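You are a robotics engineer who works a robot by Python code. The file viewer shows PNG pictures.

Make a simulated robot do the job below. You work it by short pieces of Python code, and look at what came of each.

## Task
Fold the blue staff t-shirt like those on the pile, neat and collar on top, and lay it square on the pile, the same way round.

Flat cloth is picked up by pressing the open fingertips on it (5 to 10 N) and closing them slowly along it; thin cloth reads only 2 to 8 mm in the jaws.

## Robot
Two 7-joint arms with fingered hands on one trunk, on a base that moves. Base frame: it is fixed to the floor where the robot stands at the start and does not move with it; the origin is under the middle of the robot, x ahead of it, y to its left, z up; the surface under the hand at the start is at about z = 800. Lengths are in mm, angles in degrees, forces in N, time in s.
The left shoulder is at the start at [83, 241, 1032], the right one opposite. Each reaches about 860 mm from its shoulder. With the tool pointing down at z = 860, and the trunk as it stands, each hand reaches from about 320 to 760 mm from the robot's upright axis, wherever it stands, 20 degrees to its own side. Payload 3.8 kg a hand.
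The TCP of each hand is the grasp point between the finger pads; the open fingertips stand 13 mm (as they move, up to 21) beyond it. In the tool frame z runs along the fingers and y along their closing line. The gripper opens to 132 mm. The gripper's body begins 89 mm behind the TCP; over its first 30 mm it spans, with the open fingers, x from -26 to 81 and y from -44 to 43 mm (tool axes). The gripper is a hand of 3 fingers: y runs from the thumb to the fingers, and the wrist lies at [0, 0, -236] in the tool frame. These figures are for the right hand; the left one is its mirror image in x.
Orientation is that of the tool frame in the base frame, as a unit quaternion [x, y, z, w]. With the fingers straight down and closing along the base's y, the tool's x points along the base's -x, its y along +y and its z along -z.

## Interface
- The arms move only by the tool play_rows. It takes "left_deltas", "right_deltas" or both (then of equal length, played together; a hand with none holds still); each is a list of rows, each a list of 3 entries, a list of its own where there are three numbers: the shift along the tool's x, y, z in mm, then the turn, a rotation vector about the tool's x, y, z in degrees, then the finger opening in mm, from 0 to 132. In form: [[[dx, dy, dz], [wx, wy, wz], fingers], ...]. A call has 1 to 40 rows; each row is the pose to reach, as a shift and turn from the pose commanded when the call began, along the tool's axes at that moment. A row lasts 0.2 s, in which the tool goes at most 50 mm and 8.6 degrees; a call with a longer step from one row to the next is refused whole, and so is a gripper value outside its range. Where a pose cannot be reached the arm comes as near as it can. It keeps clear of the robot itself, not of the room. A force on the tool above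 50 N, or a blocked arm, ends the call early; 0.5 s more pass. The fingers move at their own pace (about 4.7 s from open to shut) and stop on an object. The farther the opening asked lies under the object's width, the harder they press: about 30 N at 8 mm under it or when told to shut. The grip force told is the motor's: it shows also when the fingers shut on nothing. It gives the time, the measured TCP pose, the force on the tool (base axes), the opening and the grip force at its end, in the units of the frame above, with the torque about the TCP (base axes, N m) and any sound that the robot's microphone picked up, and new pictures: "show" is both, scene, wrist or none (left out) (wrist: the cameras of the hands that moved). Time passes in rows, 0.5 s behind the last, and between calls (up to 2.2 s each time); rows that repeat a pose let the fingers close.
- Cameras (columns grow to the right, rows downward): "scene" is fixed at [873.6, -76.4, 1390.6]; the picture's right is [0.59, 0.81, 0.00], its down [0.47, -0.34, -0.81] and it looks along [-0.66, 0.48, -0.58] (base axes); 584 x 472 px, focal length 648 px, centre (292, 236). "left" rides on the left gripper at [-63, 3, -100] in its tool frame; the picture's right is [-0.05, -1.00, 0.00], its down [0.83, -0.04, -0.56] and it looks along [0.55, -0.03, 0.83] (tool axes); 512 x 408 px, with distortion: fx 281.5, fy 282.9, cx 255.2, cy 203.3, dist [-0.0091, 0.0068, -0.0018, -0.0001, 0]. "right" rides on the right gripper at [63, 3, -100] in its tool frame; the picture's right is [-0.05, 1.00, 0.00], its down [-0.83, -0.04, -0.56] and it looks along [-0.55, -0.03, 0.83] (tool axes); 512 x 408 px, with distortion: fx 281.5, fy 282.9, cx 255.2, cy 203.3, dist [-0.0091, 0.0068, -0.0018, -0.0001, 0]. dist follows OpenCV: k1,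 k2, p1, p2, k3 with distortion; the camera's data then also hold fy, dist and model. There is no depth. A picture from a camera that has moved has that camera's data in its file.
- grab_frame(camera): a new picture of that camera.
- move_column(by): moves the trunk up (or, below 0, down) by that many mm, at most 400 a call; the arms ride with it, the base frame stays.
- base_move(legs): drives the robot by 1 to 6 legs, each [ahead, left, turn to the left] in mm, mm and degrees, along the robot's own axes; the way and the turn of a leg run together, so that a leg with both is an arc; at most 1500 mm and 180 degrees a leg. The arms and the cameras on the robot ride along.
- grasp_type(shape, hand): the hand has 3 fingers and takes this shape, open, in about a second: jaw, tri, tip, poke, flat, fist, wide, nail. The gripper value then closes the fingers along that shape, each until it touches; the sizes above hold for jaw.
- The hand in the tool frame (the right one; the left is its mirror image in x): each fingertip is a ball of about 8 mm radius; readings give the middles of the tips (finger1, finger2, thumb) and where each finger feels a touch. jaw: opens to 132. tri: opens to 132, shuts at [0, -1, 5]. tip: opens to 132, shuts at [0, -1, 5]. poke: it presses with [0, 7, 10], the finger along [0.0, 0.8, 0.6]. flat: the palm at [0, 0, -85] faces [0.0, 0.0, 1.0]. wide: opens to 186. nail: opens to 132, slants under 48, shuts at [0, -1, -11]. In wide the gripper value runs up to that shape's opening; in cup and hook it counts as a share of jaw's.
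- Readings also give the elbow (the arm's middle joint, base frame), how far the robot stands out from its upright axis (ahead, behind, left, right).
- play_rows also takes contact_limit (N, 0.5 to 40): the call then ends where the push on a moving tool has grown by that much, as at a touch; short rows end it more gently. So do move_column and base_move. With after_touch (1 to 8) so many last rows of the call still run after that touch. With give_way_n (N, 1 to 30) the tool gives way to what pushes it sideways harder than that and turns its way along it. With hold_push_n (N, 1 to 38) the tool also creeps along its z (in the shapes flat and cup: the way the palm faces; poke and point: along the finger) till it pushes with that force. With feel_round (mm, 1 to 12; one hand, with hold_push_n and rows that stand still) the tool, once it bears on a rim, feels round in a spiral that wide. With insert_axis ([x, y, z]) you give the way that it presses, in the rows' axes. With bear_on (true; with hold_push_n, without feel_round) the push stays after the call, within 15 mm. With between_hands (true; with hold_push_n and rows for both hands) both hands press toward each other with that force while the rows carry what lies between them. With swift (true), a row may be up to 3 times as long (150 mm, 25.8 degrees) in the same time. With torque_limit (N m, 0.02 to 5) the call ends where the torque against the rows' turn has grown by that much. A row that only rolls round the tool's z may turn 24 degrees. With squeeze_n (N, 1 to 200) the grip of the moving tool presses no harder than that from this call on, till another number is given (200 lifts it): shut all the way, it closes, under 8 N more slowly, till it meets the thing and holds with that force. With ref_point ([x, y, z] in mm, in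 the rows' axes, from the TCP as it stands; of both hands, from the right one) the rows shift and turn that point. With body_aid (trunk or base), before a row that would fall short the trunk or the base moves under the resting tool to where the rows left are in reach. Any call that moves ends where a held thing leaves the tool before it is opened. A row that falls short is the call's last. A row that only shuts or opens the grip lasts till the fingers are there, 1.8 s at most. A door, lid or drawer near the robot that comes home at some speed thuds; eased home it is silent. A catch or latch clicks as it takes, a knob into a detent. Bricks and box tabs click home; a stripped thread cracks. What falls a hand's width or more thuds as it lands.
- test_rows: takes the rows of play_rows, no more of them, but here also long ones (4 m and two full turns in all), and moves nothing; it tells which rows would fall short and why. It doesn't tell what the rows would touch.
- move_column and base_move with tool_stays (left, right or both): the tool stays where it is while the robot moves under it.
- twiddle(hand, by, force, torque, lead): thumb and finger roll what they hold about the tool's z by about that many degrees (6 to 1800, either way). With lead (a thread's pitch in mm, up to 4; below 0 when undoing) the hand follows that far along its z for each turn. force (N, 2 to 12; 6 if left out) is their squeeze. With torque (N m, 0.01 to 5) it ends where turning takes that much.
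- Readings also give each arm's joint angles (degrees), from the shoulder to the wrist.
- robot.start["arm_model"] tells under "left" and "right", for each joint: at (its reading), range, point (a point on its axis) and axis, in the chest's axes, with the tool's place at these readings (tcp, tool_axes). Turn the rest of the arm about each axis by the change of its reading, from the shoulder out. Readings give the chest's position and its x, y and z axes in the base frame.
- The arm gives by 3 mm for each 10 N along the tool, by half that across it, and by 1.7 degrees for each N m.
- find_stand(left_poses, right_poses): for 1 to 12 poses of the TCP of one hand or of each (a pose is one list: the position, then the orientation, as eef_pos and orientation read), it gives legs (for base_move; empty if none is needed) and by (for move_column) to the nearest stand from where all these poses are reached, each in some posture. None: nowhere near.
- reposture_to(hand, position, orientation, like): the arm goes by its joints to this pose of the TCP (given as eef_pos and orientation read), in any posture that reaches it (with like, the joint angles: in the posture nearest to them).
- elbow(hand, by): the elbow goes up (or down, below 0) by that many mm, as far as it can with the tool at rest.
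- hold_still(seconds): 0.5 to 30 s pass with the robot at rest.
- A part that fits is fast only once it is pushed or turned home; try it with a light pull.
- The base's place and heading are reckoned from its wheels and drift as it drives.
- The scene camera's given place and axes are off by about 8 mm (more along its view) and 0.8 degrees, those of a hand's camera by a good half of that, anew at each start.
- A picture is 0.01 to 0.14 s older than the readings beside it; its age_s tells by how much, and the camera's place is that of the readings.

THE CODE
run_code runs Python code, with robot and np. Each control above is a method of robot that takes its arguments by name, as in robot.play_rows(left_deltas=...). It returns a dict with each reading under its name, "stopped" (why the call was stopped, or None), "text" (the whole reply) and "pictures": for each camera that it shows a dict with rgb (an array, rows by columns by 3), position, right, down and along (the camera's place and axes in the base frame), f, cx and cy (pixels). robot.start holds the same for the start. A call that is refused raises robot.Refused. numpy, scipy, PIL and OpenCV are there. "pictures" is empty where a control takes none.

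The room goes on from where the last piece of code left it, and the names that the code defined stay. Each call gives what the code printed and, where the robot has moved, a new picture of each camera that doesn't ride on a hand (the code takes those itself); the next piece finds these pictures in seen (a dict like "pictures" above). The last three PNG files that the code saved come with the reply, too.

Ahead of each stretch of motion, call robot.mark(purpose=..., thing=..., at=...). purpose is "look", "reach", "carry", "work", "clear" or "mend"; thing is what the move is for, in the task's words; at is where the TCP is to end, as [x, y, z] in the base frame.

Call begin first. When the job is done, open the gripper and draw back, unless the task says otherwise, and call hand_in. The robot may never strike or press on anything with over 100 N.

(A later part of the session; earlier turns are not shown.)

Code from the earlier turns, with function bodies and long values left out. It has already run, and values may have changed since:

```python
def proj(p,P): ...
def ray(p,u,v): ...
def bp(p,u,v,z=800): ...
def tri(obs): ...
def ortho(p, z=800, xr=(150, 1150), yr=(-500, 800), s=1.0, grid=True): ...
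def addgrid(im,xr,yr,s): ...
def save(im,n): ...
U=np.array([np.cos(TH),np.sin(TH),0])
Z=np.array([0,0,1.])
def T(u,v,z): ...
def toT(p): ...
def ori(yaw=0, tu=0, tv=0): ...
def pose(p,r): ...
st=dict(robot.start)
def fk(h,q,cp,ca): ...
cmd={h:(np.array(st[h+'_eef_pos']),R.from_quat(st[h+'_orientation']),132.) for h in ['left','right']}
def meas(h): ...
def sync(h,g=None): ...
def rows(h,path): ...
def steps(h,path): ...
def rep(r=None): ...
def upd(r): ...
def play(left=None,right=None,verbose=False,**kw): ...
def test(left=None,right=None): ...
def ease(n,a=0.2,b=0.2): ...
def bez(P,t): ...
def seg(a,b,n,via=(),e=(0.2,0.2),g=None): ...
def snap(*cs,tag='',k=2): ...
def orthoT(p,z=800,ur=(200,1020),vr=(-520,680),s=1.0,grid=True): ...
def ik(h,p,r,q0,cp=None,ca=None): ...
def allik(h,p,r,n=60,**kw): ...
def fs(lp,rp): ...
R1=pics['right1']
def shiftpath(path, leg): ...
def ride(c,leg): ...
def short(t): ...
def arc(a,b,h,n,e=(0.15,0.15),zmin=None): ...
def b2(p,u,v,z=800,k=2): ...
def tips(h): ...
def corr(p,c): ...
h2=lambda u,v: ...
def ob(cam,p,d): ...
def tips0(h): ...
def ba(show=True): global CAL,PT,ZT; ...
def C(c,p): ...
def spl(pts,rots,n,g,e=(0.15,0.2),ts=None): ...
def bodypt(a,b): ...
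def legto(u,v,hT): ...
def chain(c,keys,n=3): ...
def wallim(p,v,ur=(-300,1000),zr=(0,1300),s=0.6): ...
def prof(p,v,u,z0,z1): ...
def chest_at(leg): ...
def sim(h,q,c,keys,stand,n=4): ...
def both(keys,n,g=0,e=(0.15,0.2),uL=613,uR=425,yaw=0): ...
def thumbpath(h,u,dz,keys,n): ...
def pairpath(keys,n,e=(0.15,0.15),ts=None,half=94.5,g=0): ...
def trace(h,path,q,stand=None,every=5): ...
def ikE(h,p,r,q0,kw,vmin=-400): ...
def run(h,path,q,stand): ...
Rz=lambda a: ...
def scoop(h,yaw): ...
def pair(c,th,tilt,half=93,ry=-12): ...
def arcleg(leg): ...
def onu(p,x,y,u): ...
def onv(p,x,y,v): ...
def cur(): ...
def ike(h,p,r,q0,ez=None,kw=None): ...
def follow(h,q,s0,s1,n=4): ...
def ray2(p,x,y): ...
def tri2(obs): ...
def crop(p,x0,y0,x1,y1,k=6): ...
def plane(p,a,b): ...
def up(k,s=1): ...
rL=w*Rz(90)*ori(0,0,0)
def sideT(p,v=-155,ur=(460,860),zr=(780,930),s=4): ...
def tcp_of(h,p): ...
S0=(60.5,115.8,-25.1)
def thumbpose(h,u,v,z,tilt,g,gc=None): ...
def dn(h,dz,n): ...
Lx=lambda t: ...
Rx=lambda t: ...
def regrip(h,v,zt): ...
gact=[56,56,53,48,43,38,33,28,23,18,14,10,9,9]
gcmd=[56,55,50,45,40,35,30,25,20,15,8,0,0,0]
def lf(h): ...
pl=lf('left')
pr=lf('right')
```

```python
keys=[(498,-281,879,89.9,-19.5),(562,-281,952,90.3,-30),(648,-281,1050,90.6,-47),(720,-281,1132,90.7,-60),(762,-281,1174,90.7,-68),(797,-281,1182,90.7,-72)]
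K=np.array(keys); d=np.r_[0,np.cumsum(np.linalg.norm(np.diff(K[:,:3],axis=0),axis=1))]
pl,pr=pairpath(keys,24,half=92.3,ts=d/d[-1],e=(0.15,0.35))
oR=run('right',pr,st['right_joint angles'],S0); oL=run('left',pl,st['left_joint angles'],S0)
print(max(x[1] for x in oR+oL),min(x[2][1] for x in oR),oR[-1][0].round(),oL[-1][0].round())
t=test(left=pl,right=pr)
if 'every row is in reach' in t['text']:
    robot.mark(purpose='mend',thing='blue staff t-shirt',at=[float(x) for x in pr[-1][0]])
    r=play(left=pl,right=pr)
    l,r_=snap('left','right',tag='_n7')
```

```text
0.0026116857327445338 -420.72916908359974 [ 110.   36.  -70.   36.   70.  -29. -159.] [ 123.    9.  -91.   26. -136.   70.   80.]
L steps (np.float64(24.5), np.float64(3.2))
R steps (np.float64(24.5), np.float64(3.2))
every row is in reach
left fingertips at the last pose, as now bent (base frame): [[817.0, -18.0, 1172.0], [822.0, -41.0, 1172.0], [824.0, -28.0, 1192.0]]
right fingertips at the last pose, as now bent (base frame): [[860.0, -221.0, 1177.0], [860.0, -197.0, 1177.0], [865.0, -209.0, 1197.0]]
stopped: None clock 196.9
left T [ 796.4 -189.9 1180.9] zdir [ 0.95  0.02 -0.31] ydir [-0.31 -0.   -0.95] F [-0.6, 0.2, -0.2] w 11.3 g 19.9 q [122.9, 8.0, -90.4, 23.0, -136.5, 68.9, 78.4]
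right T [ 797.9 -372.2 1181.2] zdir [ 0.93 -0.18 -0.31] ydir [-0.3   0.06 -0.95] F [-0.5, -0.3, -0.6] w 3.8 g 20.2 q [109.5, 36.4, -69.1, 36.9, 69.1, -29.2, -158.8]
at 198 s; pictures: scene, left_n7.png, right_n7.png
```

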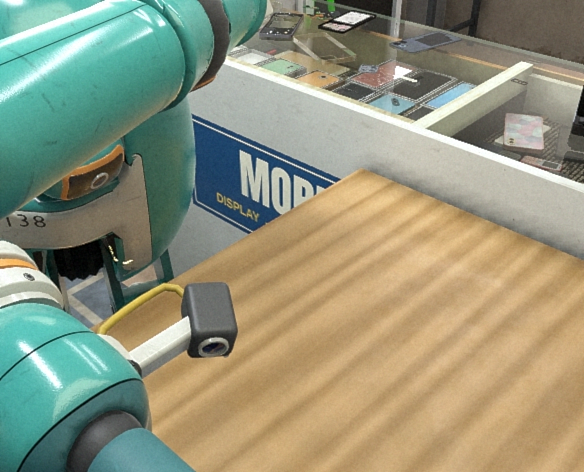

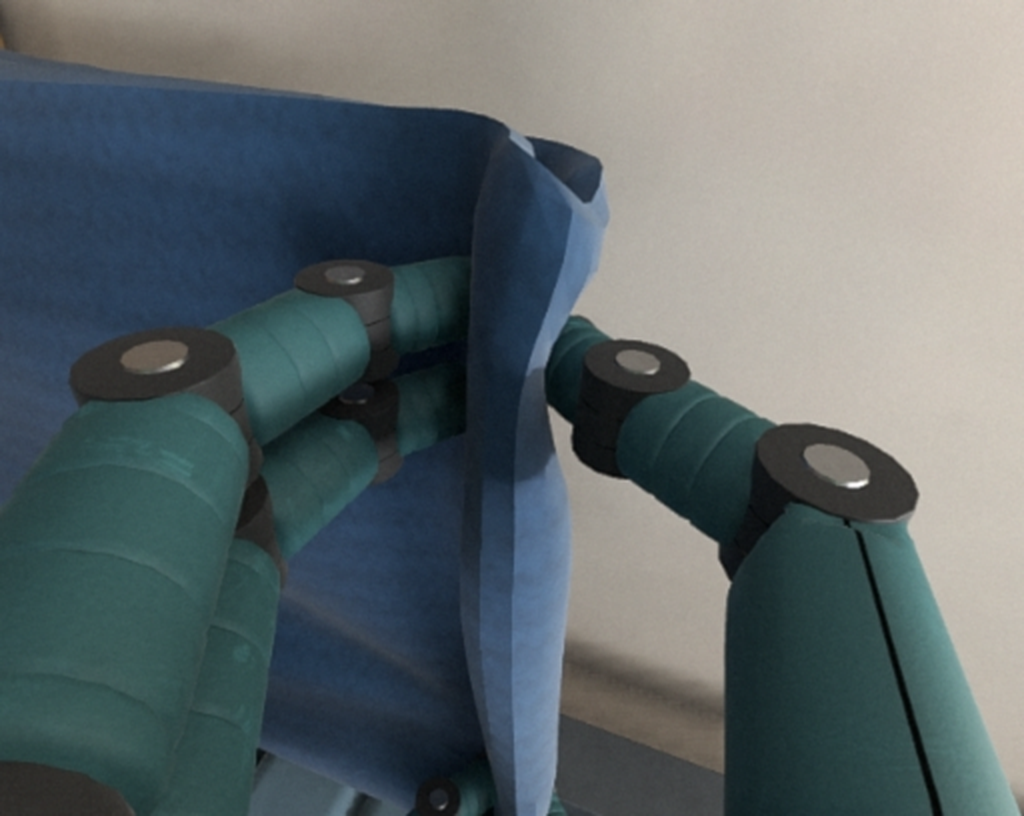

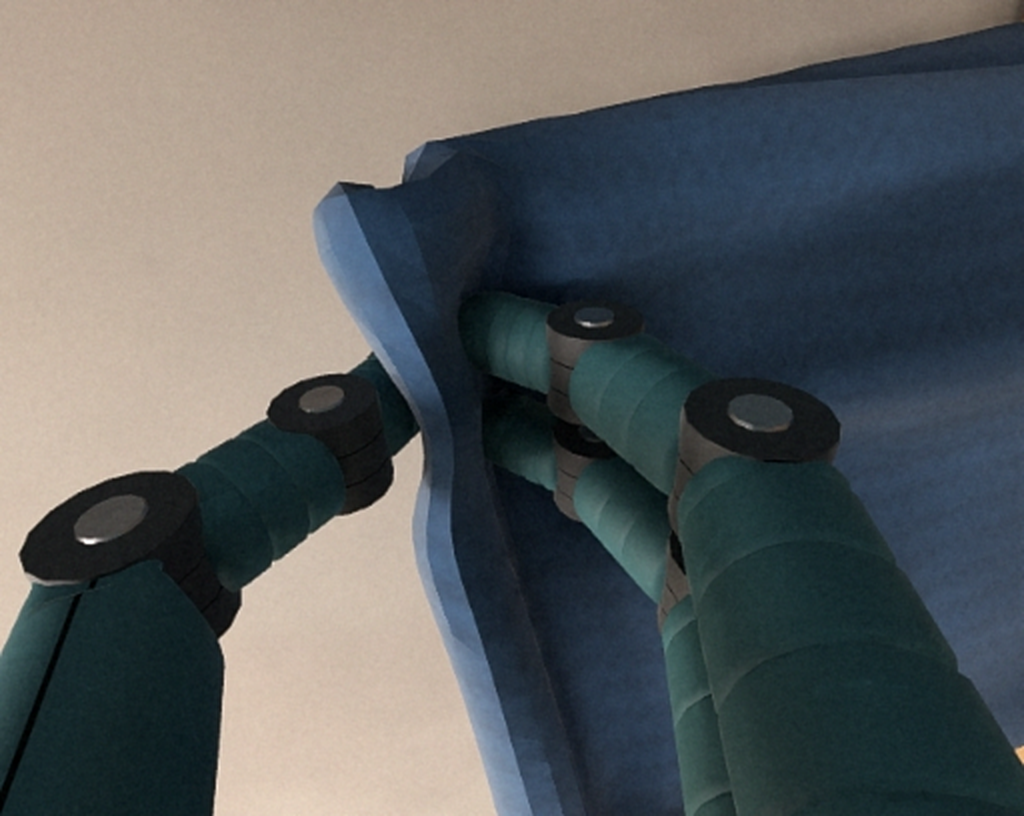

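```python
L7n=C('left',l)
def onv(p,x,y,v):
    o,d=ray2(p,x,y); o=toT(o); d=toT(d); return (o+d*(v-o[1])/d[1]).round()
print('H right edge',onv(L7n,260,745,-420),onv(L7n,410,810,-420))
keys=[(797,-281,1181.5,90.7,-72),(797,-281,1160,90.7,-70),(786,-281,1143,90.7,-67),(762,-281,1131,90.7,-62),(733,-281,1111,90.7,-54),(690,-281,1073,90.7,-42)]
K=np.array(keys); d=np.r_[0,np.cumsum(np.linalg.norm(np.diff(K[:,:3],axis=0),axis=1))]
pl,pr=pairpath(keys,16,half=92,ts=d/d[-1],e=(0.15,0.25))
oR=run('right',pr,st['right_joint angles'],S0); oL=run('left',pl,st['left_joint angles'],S0)
print(max(x[1] for x in oR+oL),min(x[2][1] for x in oR),oR[-1][0].round(),oL[-1][0].round())
t=test(left=pl,right=pr)
```

```text
H right edge [ 797. -420. 1074.] [ 796. -420. 1152.]
0.003007555409990391 -348.9453033594024 [ 107.   49.  -72.   57.   80.  -58. -158.] [ 120.   16.  -79.   46. -119.   87.   82.]
L steps (np.float64(12.7), np.float64(2.9))
R steps (np.float64(12.7), np.float64(2.9))
every row is in reach
left fingertips at the last pose, as now bent (base frame): [[707.0, -40.0, 1065.0], [712.0, -63.0, 1065.0], [725.0, -48.0, 1079.0]]
right fingertips at the last pose, as now bent (base frame): [[752.0, -242.0, 1068.0], [751.0, -218.0, 1068.0], [768.0, -230.0, 1081.0]]
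at 198 s; pictures: scene
```

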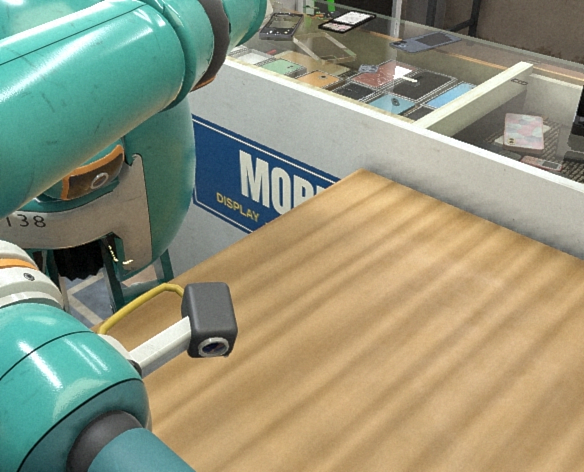

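```python
print('step n6',b2(Lx('n6'),1000,148,846),b2(Lx('n6'),1000,148,852),'step m7',b2(Lx('m7'),582,184,846))
print('M n6',b2(Lx('n6'),645,325,858),b2(Lx('n6'),645,325,864),'R n6',b2(Rx('n6'),331,337,858),b2(Rx('n6'),331,337,864))
print('tri R',tri2([(Lx('n6'),563,698),(Rx('n6'),331,337)]), 'tri M',tri2([(Lx('n6'),645,325),(Rx('n6'),508,750)]))
```

```text
step n6 [ 688.3 -154.6  846. ] [ 677.5 -153.7  852. ] step m7 [ 711.  -157.3  846. ]
M n6 [ 551.5 -198.1  858. ] [ 546.8 -194.7  864. ] R n6 [ 547.6 -380.2  858. ] [ 542.3 -382.6  864. ]
tri R (array([ 549.3, -380.4,  859.9]), [2.5, 2.5]) tri M (array([ 545.9, -195.3,  861.5]), [2.2, 2.2])
at 198 s; pictures: none, as the robot has not moved
```

```python
keys=[(797,-281,1181.5,90.7,-72),(803,-281,1155,90.7,-72),(798,-281,1131,90.7,-70),(774,-281,1119,90.7,-64),(738,-281,1102,90.7,-54),(690,-281,1065,90.7,-41)]
K=np.array(keys); d=np.r_[0,np.cumsum(np.linalg.norm(np.diff(K[:,:3],axis=0),axis=1))]
pl,pr=pairpath(keys,18,half=92,ts=d/d[-1],e=(0.15,0.25))
oR=run('right',pr,st['right_joint angles'],S0); oL=run('left',pl,st['left_joint angles'],S0)
print(max(x[1] for x in oR+oL),min(x[0][3] for x in oL),min(x[0][6] for x in oR))
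t=test(left=pl,right=pr)
if 'every row is in reach' in t['text']:
    robot.mark(purpose='mend',thing='blue staff t-shirt',at=[float(x) for x in pr[-1][0]])
    r=play(left=pl,right=pr)
    l,r_=snap('left','right',tag='_n8')
    save(crop(l,150,20,650,220,6),'cr8.png')
```

```text
0.0030830085354027342 25.60252436274792 -159.0789896726829
L steps (np.float64(13.1), np.float64(3.2))
R steps (np.float64(13.1), np.float64(3.2))
every row is in reach
left fingertips at the last pose, as now bent (base frame): [[707.0, -40.0, 1057.0], [712.0, -63.0, 1057.0], [725.0, -48.0, 1071.0]]
right fingertips at the last pose, as now bent (base frame): [[752.0, -242.0, 1060.0], [751.0, -218.0, 1060.0], [768.0, -230.0, 1073.0]]
stopped: None clock 202.0
left T [ 689.9 -189.3 1064.1] zdir [ 0.66  0.02 -0.75] ydir [-0.75 -0.01 -0.66] F [-0.2, -0.2, -0.2] w 11.3 g 19.8 q [118.9, 14.8, -79.2, 44.2, -118.7, 86.5, 80.8]
right T [ 691.1 -372.5 1064.6] zdir [ 0.64 -0.13 -0.76] ydir [-0.74  0.15 -0.66] F [-0.1, 0.4, -0.5] w 3.6 g 19.6 q [106.4, 47.7, -72.1, 55.9, 80.6, -58.2, -159.0]
at 202 s; pictures: scene, left_n8.png, right_n8.png, cr8.png
```

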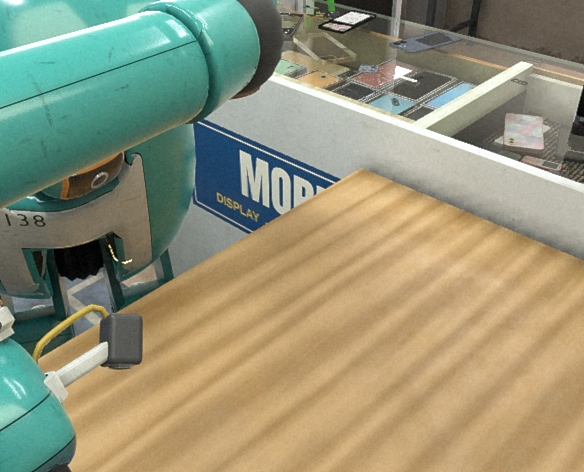

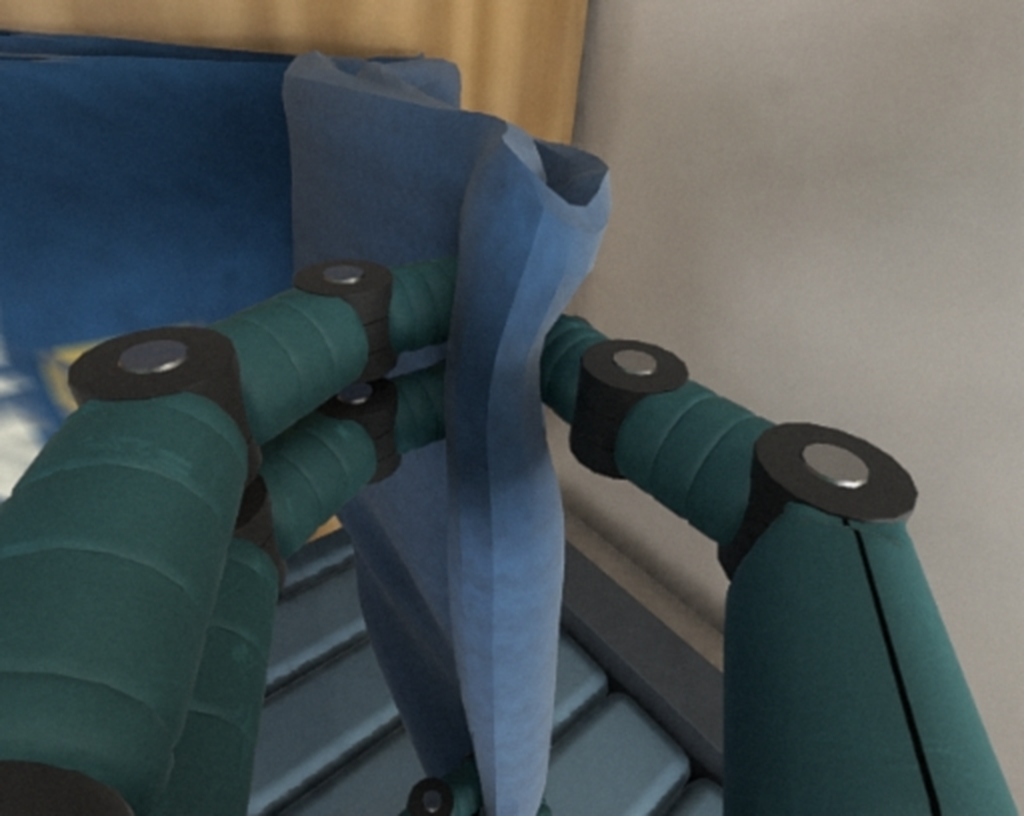

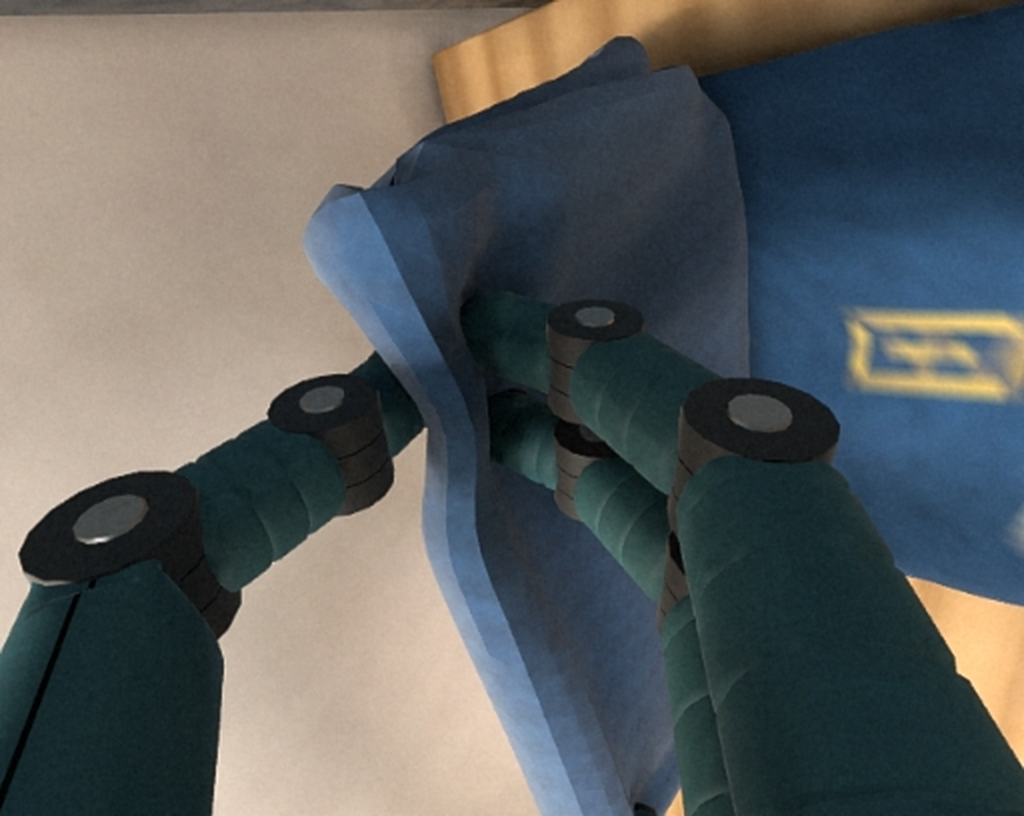

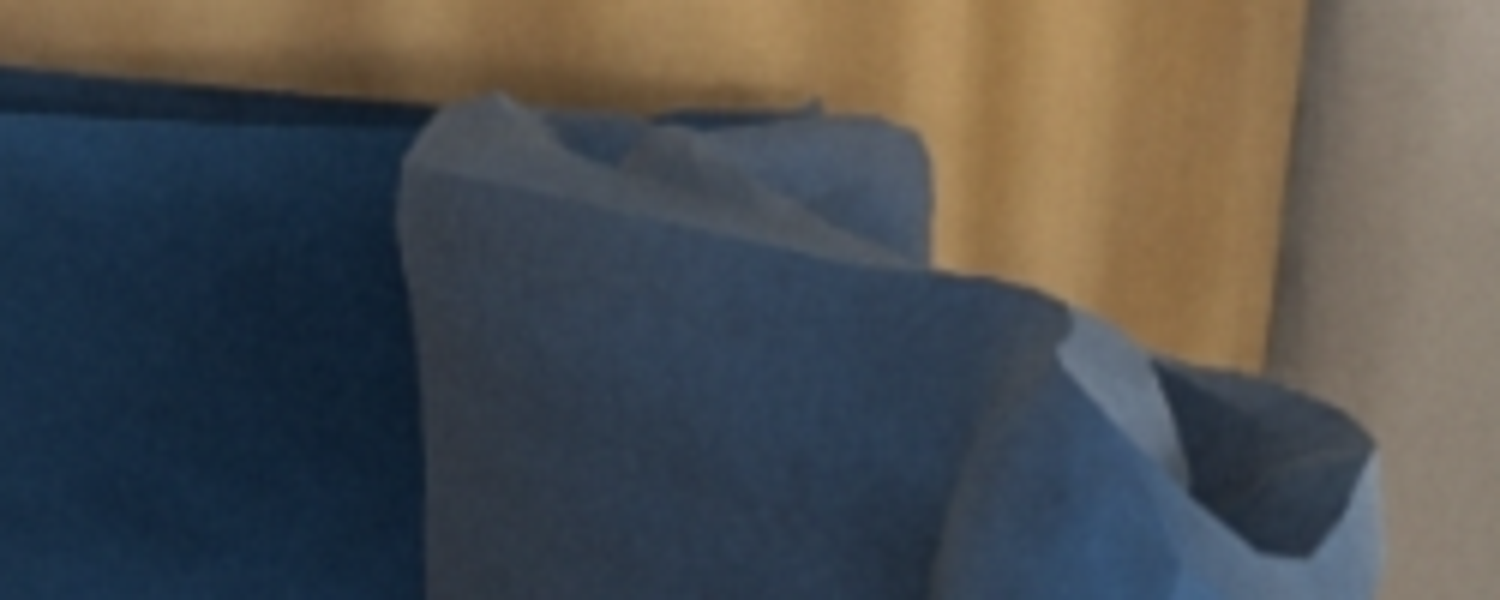

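```python
L8n,R8n=Lx('n8'),Rx('n8')
for z in (845,855,865):
    print(z,'hem spike',b2(L8n,422,54,z),'shoulder',b2(L8n,458,66,z),'bend',b2(L8n,286,85,z),'kink',b2(L8n,316,51,z),'| R: C edge',b2(R8n,625,37,z),'H edge',b2(R8n,685,66,z),'bend',b2(R8n,745,220,z))
print('pile edge L',b2(L8n,200,60,836),b2(L8n,400,57,840),'R',b2(R8n,720,72,836))
```

```text
845 hem spike [ 822.7 -148.6  845. ] shoulder [ 846.6 -153.5  845. ] bend [ 746.6 -163.1  845. ] kink [ 763.2 -149.2  845. ] | R: C edge [ 781.8 -447.6  845. ] H edge [ 751.8 -428.7  845. ] bend [ 725.2 -356.7  845. ]
855 hem spike [ 815.8 -148.1  855. ] shoulder [ 839.  -152.9  855. ] bend [ 742.3 -162.1  855. ] kink [ 758.4 -148.7  855. ] | R: C edge [ 776.  -446.5  855. ] H edge [ 747.  -428.4  855. ] bend [ 721.4 -358.8  855. ]
865 hem spike [ 809.  -147.6  865. ] shoulder [ 831.4 -152.2  865. ] bend [ 738.1 -161.1  865. ] kink [ 753.6 -148.2  865. ] | R: C edge [ 770.1 -445.5  865. ] H edge [ 742.2 -428.   865. ] bend [ 717.5 -360.9  865. ]
pile edge L [ 713.7 -154.7  836. ] [ 812.2 -150.6  840. ] R [ 739. -423.  836.]
at 202 s; pictures: none, as the robot has not moved
```

```python
keys=[(690,-281,1065,90.7,-41),(652,-281,1045,90.7,-37),(614,-281,1012,90.7,-33),(575,-281,963,90.7,-29),(543,-281,912,90.7,-25)]
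K=np.array(keys); d=np.r_[0,np.cumsum(np.linalg.norm(np.diff(K[:,:3],axis=0),axis=1))]
pl,pr=pairpath(keys,16,half=92,ts=d/d[-1],e=(0.15,0.25))
oR=run('right',pr,st['right_joint angles'],S0); print(max(x[1] for x in oR),min(x[2][1] for x in oR), st['clock'], toT(cmd['right'][0]))
robot.mark(purpose='mend',thing='blue staff t-shirt',at=[float(x) for x in pr[-1][0]])
r=play(left=pl,right=pr)
print(toT(st['right_elbow']))
l,r_=snap('left','right',tag='_n9')
save(np.vstack([crop(l,440,60,1024,260,6),crop(r_,0,100,584,320,6)]),'cr9.png')
```

```text
0.0011943168325430108 -412.16504694742497 202.0 [ 691.12396408 -372.99313401 1065.        ]
stopped: None clock 206.1
left T [ 542.9 -189.1  911.6] zdir [ 0.43  0.01 -0.9 ] ydir [-0.9  -0.01 -0.43] F [0.4, -0.5, -0.5] w 11.3 g 20.4 q [106.7, 14.2, -78.1, 68.0, -114.3, 91.0, 102.7]
right T [ 544.2 -373.   912.1] zdir [ 0.41 -0.09 -0.91] ydir [-0.89  0.18 -0.42] F [-0.1, 0.5, -0.4] w 3.6 g 19.5 q [93.8, 64.7, -78.0, 87.0, 79.9, -59.8, -146.5]
[ 156.45438515 -411.73832147 1169.9       ]
at 207 s; pictures: scene, left_n9.png, right_n9.png, cr9.png
```

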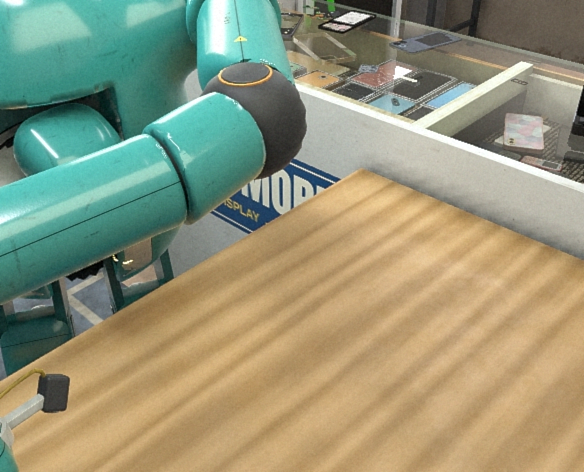

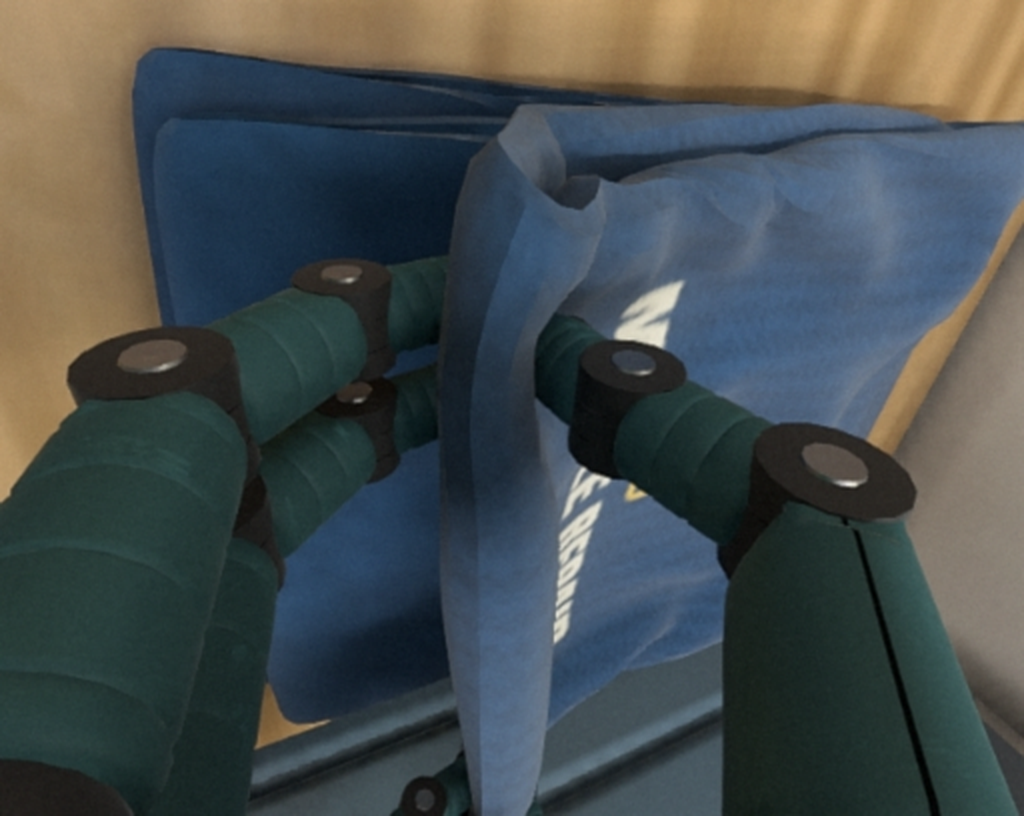

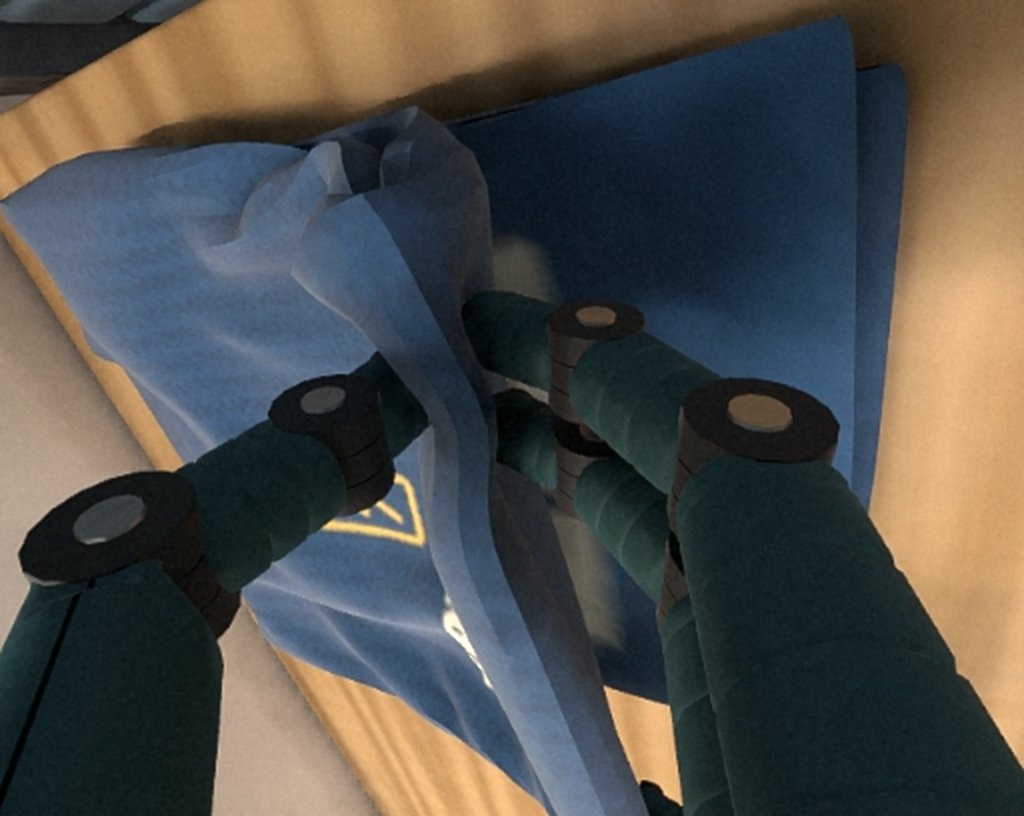

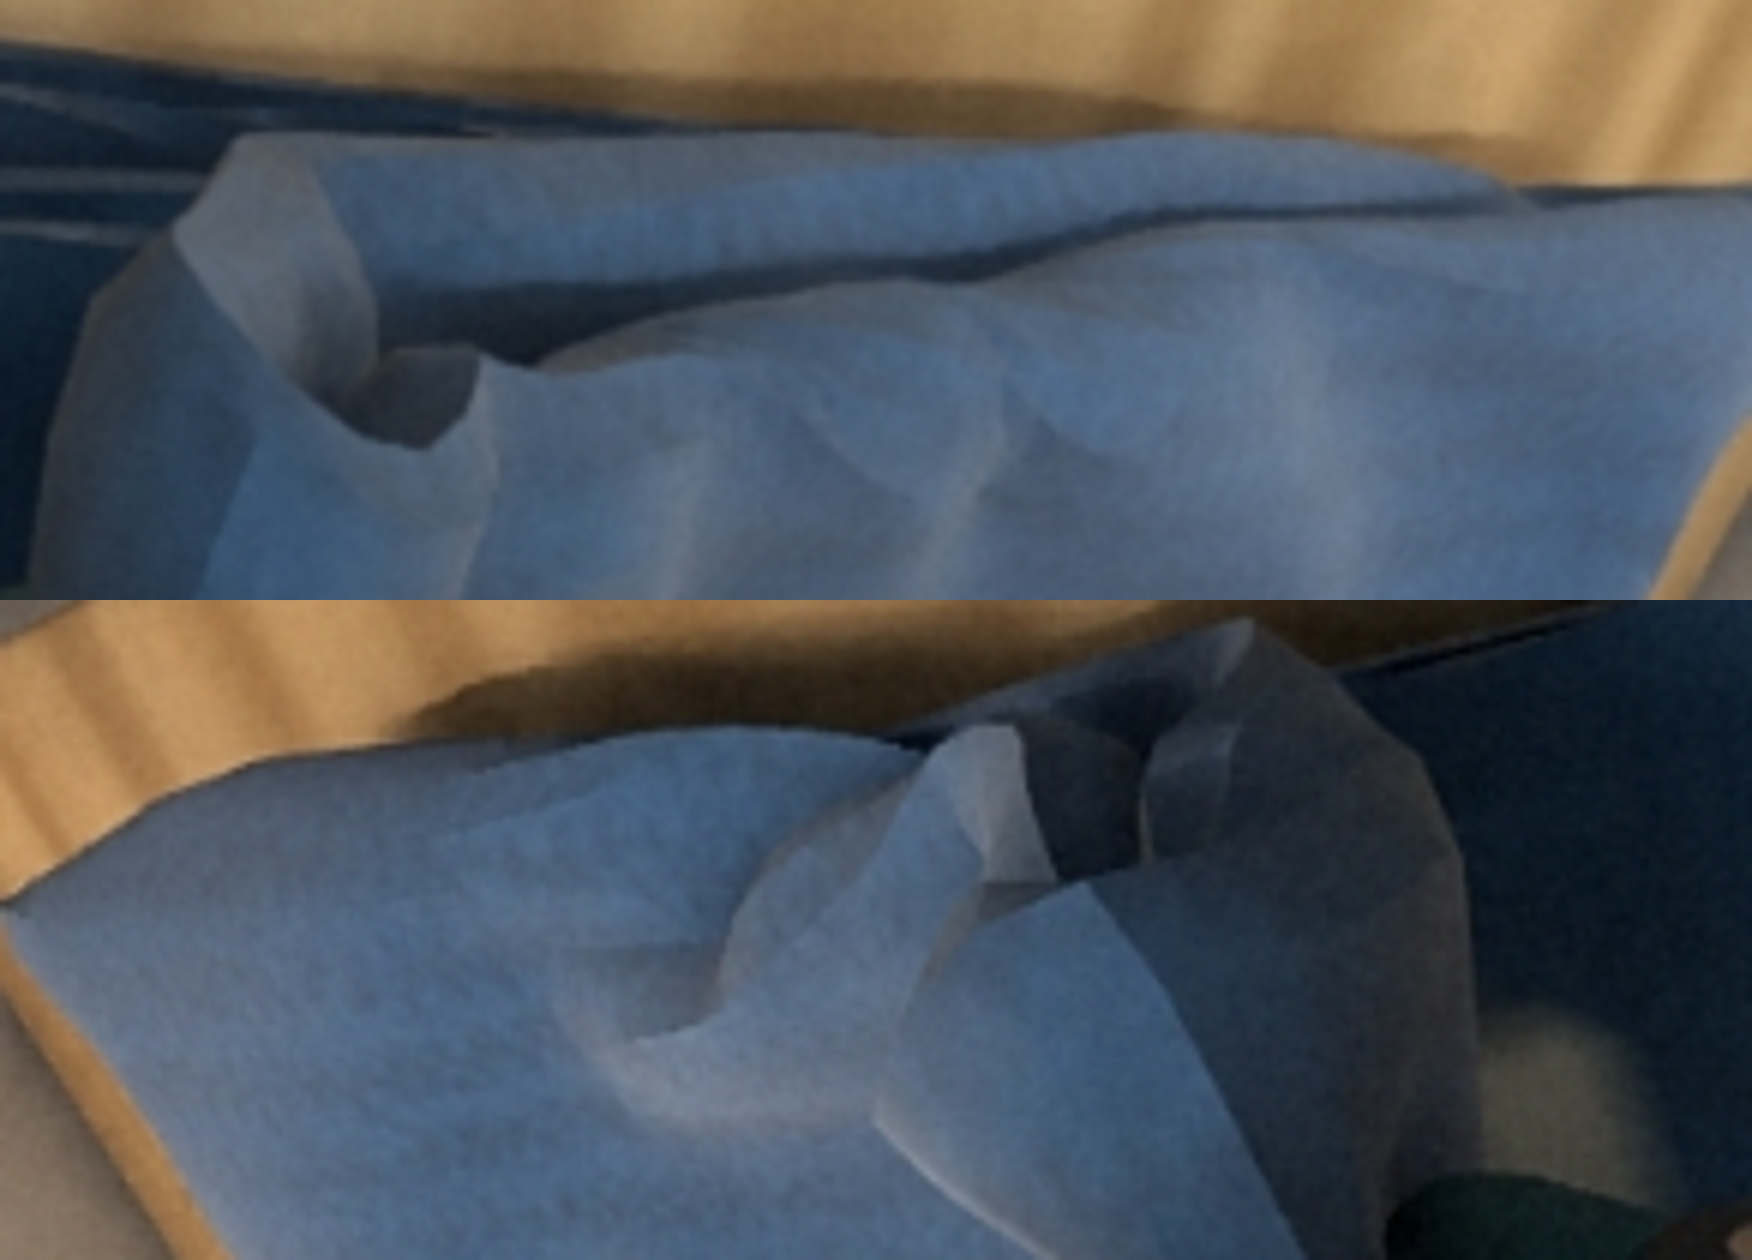

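```python
L9,R9=Lx('n9'),Rx('n9')
for z in (850,860):
    print(z,'H left',b2(L9,700,103,z),b2(L9,850,104,z),'C left',b2(L9,850,134,z),b2(L9,1015,124,z),'C right',b2(R9,250,143,z),b2(R9,80,156,z),b2(R9,2,202,z),'M top',b2(L9,683,281,z))
print('logo',tri2([(L9,636,500),(R9,410,478)]))
print('pile corners',b2(R9,840,16,829.3),b2(L9,170,121,828.5))
```

```text
850 H left [ 638.9 -149.3  850. ] [ 709.1 -148.2  850. ] C left [ 715.1 -157.9  850. ] [ 824.6 -153.9  850. ] C right [ 650.5 -429.3  850. ] [ 743.  -441.6  850. ] [ 819.3 -435.2  850. ] M top [ 650.5 -208.1  850. ]
860 H left [ 629.6 -148.3  860. ] [ 695.1 -147.2  860. ] C left [ 700.8 -156.3  860. ] [ 803.  -152.6  860. ] C right [ 639.4 -428.8  860. ] [ 725.5 -440.3  860. ] [ 796.7 -434.2  860. ] M top [ 640.4 -203.1  860. ]
logo (array([ 634.7, -301. ,  861.8]), [6.4, 6.4])
pile corners [ 483.8 -421.   829.3] [ 492.6 -158.9  828.5]
at 207 s; pictures: none, as the robot has not moved
```

```python
keys=[(543,-281,912,90.7,-25),(525,-279.5,886,90.7,-24),(511,-278,864,90.7,-22)]
pl,pr=pairpath(keys,7,half=92.3,e=(0.2,0.35))
robot.mark(purpose='mend',thing='blue staff t-shirt',at=[float(x) for x in pr[-1][0]])
r=play(left=pl,right=pr)
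print(toT(st['right_elbow']))
l,r_=snap('left','right',tag='_p1')
```

```text
stopped: None clock 208.8
left T [ 510.9 -185.6  863.9] zdir [ 0.38  0.01 -0.93] ydir [-0.93 -0.01 -0.38] F [1.2, -0.7, 0.3] w 11.3 g 20.4 q [102.4, 12.7, -79.5, 70.8, -115.4, 89.2, 107.1]
right T [ 512.  -370.3  864.1] zdir [ 0.37 -0.08 -0.93] ydir [-0.91  0.18 -0.38] F [0.1, 1.0, 0.2] w 3.6 g 20.3 q [89.2, 66.2, -79.3, 90.9, 77.6, -57.8, -144.3]
[ 141.49193798 -418.74226141 1153.        ]
at 210 s; pictures: scene, left_p1.png, right_p1.png
```

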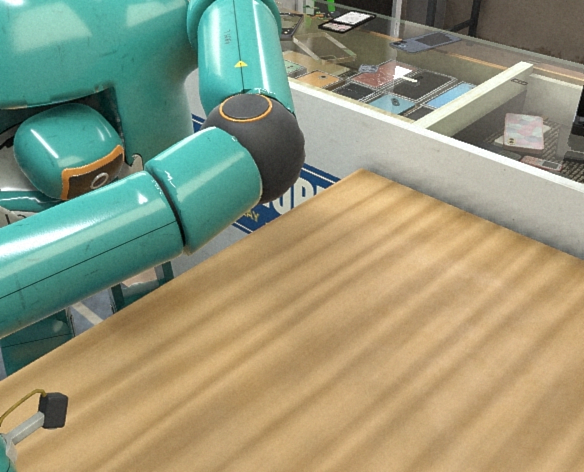

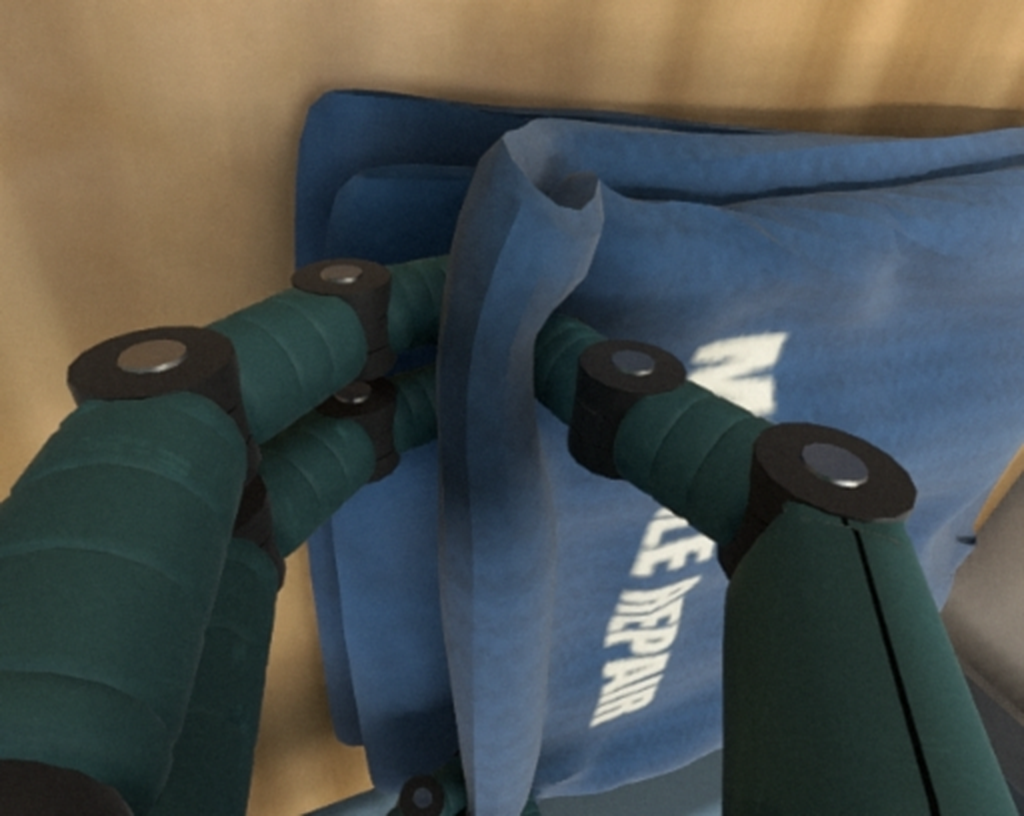

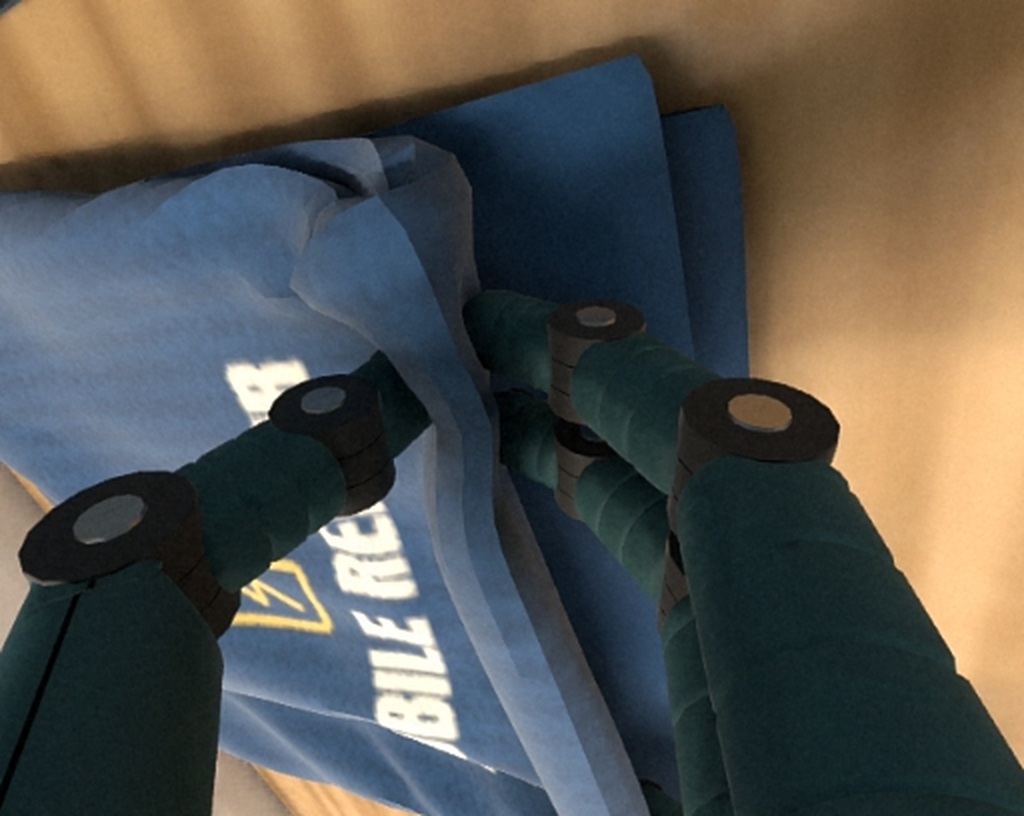

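```python
Lp,Rp=Lx('p1'),Rx('p1')
print('R bottom',tri2([(Lp,592,726),(Rp,301,360)]),'R top',tri2([(Lp,645,712),(Rp,224,366)]))
for z in (856,862): print(z,'M',b2(Lp,697,345,z),b2(Lp,787,333,z))
print('collar R',b2(Lp,976,541,850),b2(Lp,976,541,856))
print('pile top corners',b2(Rp,637,54,829.3),b2(Lp,352,175,828.5),'low',b2(Rp,722,104,809.3),b2(Lp,328,91,811.5))
```

```text
R bottom (array([ 567.8, -376.8,  860. ]), [2.9, 2.9]) R top (array([ 593.3, -377.2,  862.4]), [3.5, 3.5])
856 M [ 572. -195.  856.] [ 604.  -195.7  856. ]
862 M [ 565.9 -191.1  862. ] [ 596.  -191.7  862. ]
collar R [ 860.2 -378.6  850. ] [ 838.  -364.4  856. ]
pile top corners [ 483.6 -420.8  829.3] [ 491.7 -158.4  828.5] low [ 471.  -407.8  809.3] [ 490.7 -145.   811.5]
at 210 s; pictures: none, as the robot has not moved
```

```python
keys=[(511,-278,864,90.7,-22),(495,-278,864,90.7,-17),(479,-278,865,90.7,-12)]
pl,pr=pairpath(keys,11,half=92.3,e=(0.25,0.15))
gs=[15,20,25,30,35,40,45,50,54,58,58]
pl=[(p,r,g) for (p,r,_),g in zip(pl,gs)]; pr=[(p,r,g) for (p,r,_),g in zip(pr,gs)]
robot.mark(purpose='clear',thing='blue staff t-shirt',at=[float(x) for x in pr[-1][0]])
play(left=pl,right=pr)
print(toT(st['right_elbow']))
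l,r_=snap('left','right',tag='_p2')
```

```text
stopped: None clock 212.3
left T [ 479.1 -186.3  864.8] zdir [ 0.21  0.01 -0.98] ydir [-0.98 -0.02 -0.21] F [0.0, 0.3, 0.1] w 57.8 g 0.1 q [101.0, 12.8, -74.9, 70.3, -108.5, 90.0, 104.6]
right T [ 480.  -370.5  864.4] zdir [ 0.2  -0.04 -0.98] ydir [-0.96  0.19 -0.21] F [0.1, 0.2, 0.0] w 58.0 g 0.1 q [90.6, 66.2, -79.3, 88.7, 85.9, -66.9, -149.7]
[ 144.92373571 -417.38846514 1158.9       ]
at 213 s; pictures: scene, left_p2.png, right_p2.png
```

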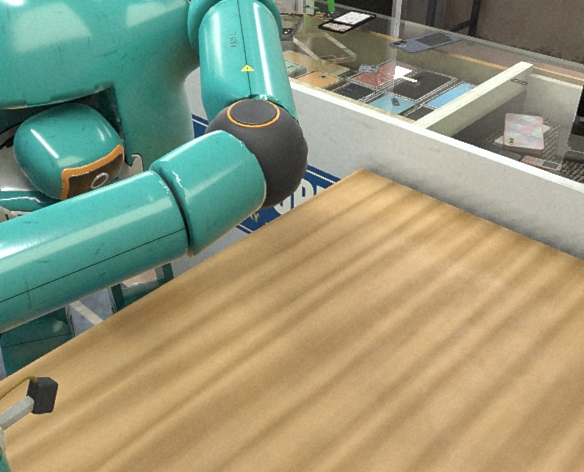

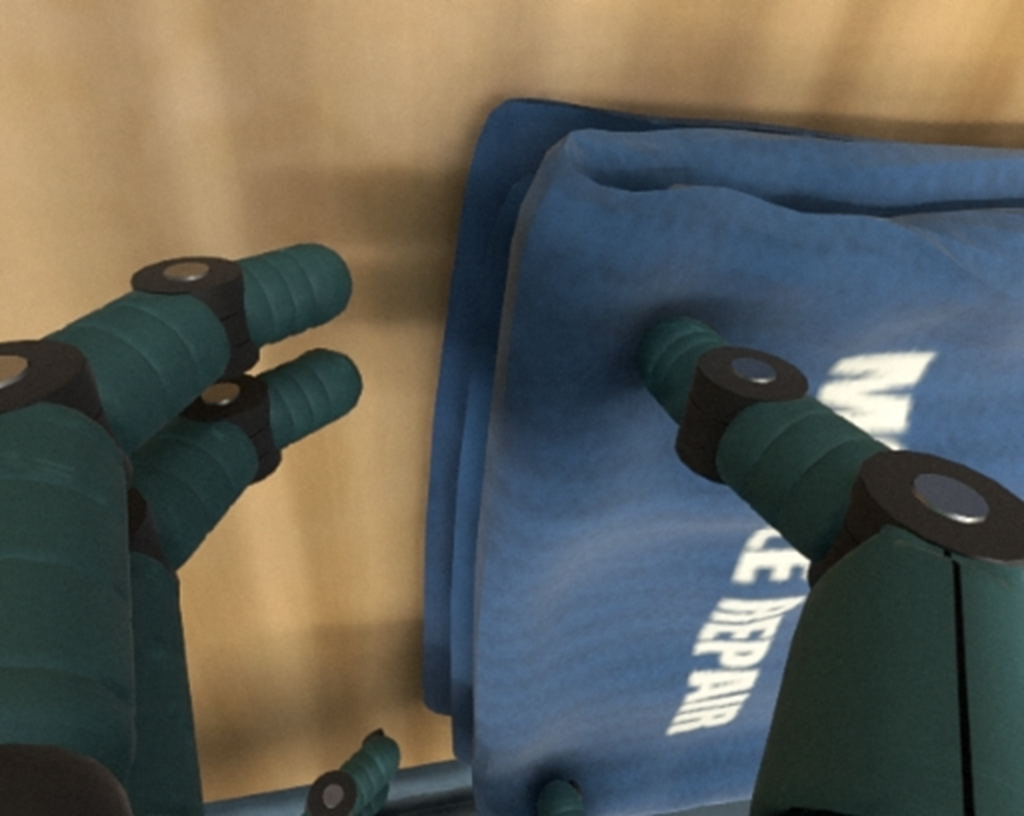

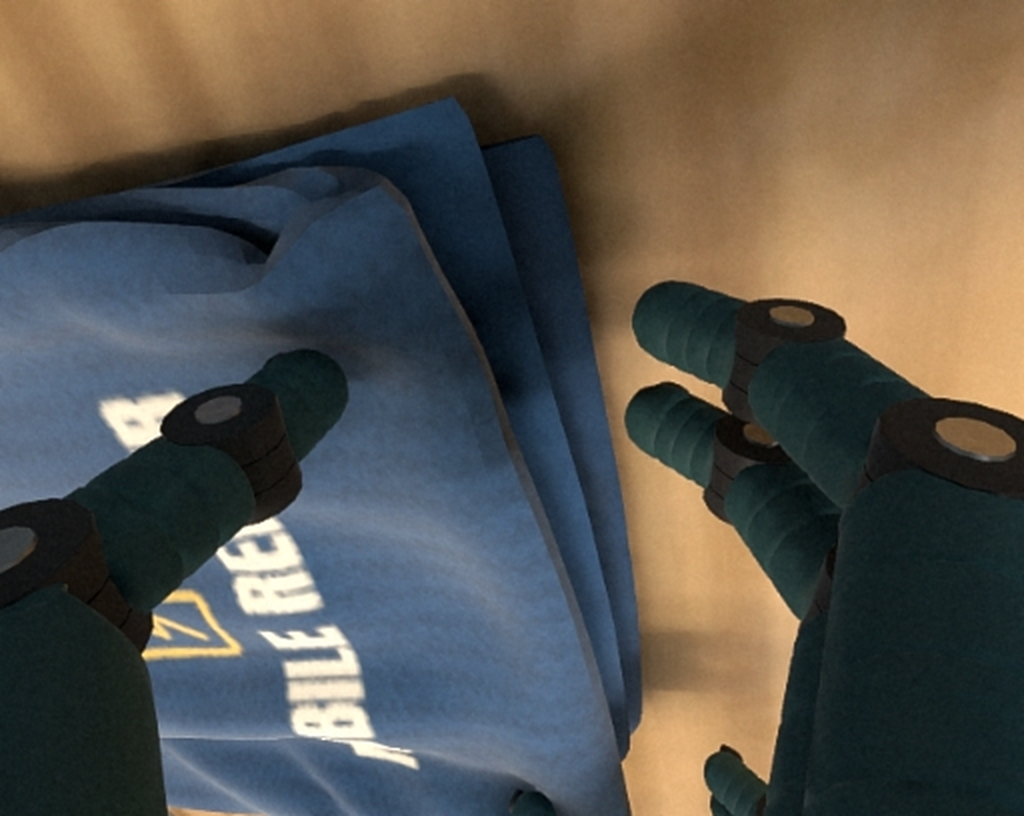

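```python
aL=cmd['left']; aR=cmd['right']
bL=(T(670,-15,915),rL,132); bR=(T(595,-350,1080),Rz(79)*ori(0,0,-18),132)
n=16
pl=seg(aL,bL,n,via=[aL[0]+Z*130,T(600,-30,1010)],e=(0.25,0.25)); pr=seg(aR,bR,n,via=[aR[0]+Z*140],e=(0.25,0.25))
gs=np.minimum(58+np.r_[0,3+5.2*np.arange(n-1)],132)
pl=[(p,r,float(g)) for (p,r,_),g in zip(pl,gs)]; pr=[(p,r,float(g)) for (p,r,_),g in zip(pr,gs)]
o=run('right',pr,st['right_joint angles'],S0); print(min(x[2][1] for x in o),max(x[1] for x in o),o[-1][0].round())
print([toT(p).round().tolist() for p,r,g in pl])
t=test(left=pl,right=pr)
if 'every row is in reach' in t['text']:
    robot.mark(purpose='clear',thing='blue staff t-shirt',at=[float(x) for x in pr[-1][0]])
    play(left=pl,right=pr)
    l,r_=snap('left','right',tag='_p3')
    a=orthoT(Rx('p3'),z=860,ur=(420,900),vr=(-480,-90),s=1.5); c=orthoT(C('right',R1),z=836,ur=(420,900),vr=(-480,-90),s=1.5)
    top=np.hstack([a,c]); sd=sideT(Lx('p3'),s=3)
    W=max(top.shape[1],sd.shape[1]); pad=lambda im:np.pad(im,((0,0),(0,W-im.shape[1]),(0,0)))
    save(np.vstack([pad(top),pad(sd)]),'o_p3.png')
```

```text
-418.9276787244714 0.0015307973893037908 [ 113.   51.  -74.   58.   93.  -85. -161.]
[[478.0, -186.0, 870.0], [479.0, -185.0, 881.0], [481.0, -182.0, 899.0], [487.0, -174.0, 921.0], [498.0, -161.0, 941.0], [512.0, -145.0, 957.0], [529.0, -126.0, 968.0], [548.0, -106.0, 974.0], [568.0, -86.0, 976.0], [589.0, -66.0, 973.0], [610.0, -48.0, 966.0], [631.0, -33.0, 954.0], [649.0, -23.0, 939.0], [661.0, -18.0, 927.0], [667.0, -16.0, 918.0], [670.0, -15.0, 915.0]]
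L steps (np.float64(28.9), np.float64(2.7))
R steps (np.float64(21.4), np.float64(0.5))
every row is in reach
left fingertips at the last pose, as now bent (base frame): [[622.0, 117.0, 905.0], [627.0, 97.0, 917.0], [698.0, 122.0, 912.0]]
right fingertips at the last pose, as now bent (base frame): [[619.0, -238.0, 1063.0], [618.0, -214.0, 1063.0], [689.0, -226.0, 1088.0]]
stopped: None clock 219.1
left T [669.8 -15.  915.1] zdir [ 0.01 -0.5  -0.87] ydir [-1.   -0.01 -0.  ] F [-0.7, -0.1, 1.2] w 132.1 g 0.1 q [77.7, 55.2, -50.4, 84.0, -90.6, 69.0, 65.9]
right T [ 594.5 -349.7 1079.4] zdir [ 0.3  -0.06 -0.95] ydir [-0.93  0.18 -0.31] F [-0.2, -0.2, 0.0] w 132.1 g 0.0 q [112.7, 50.7, -73.6, 58.1, 92.7, -84.8, -161.1]
at 219 s; pictures: scene, left_p3.png, right_p3.png, o_p3.png
```

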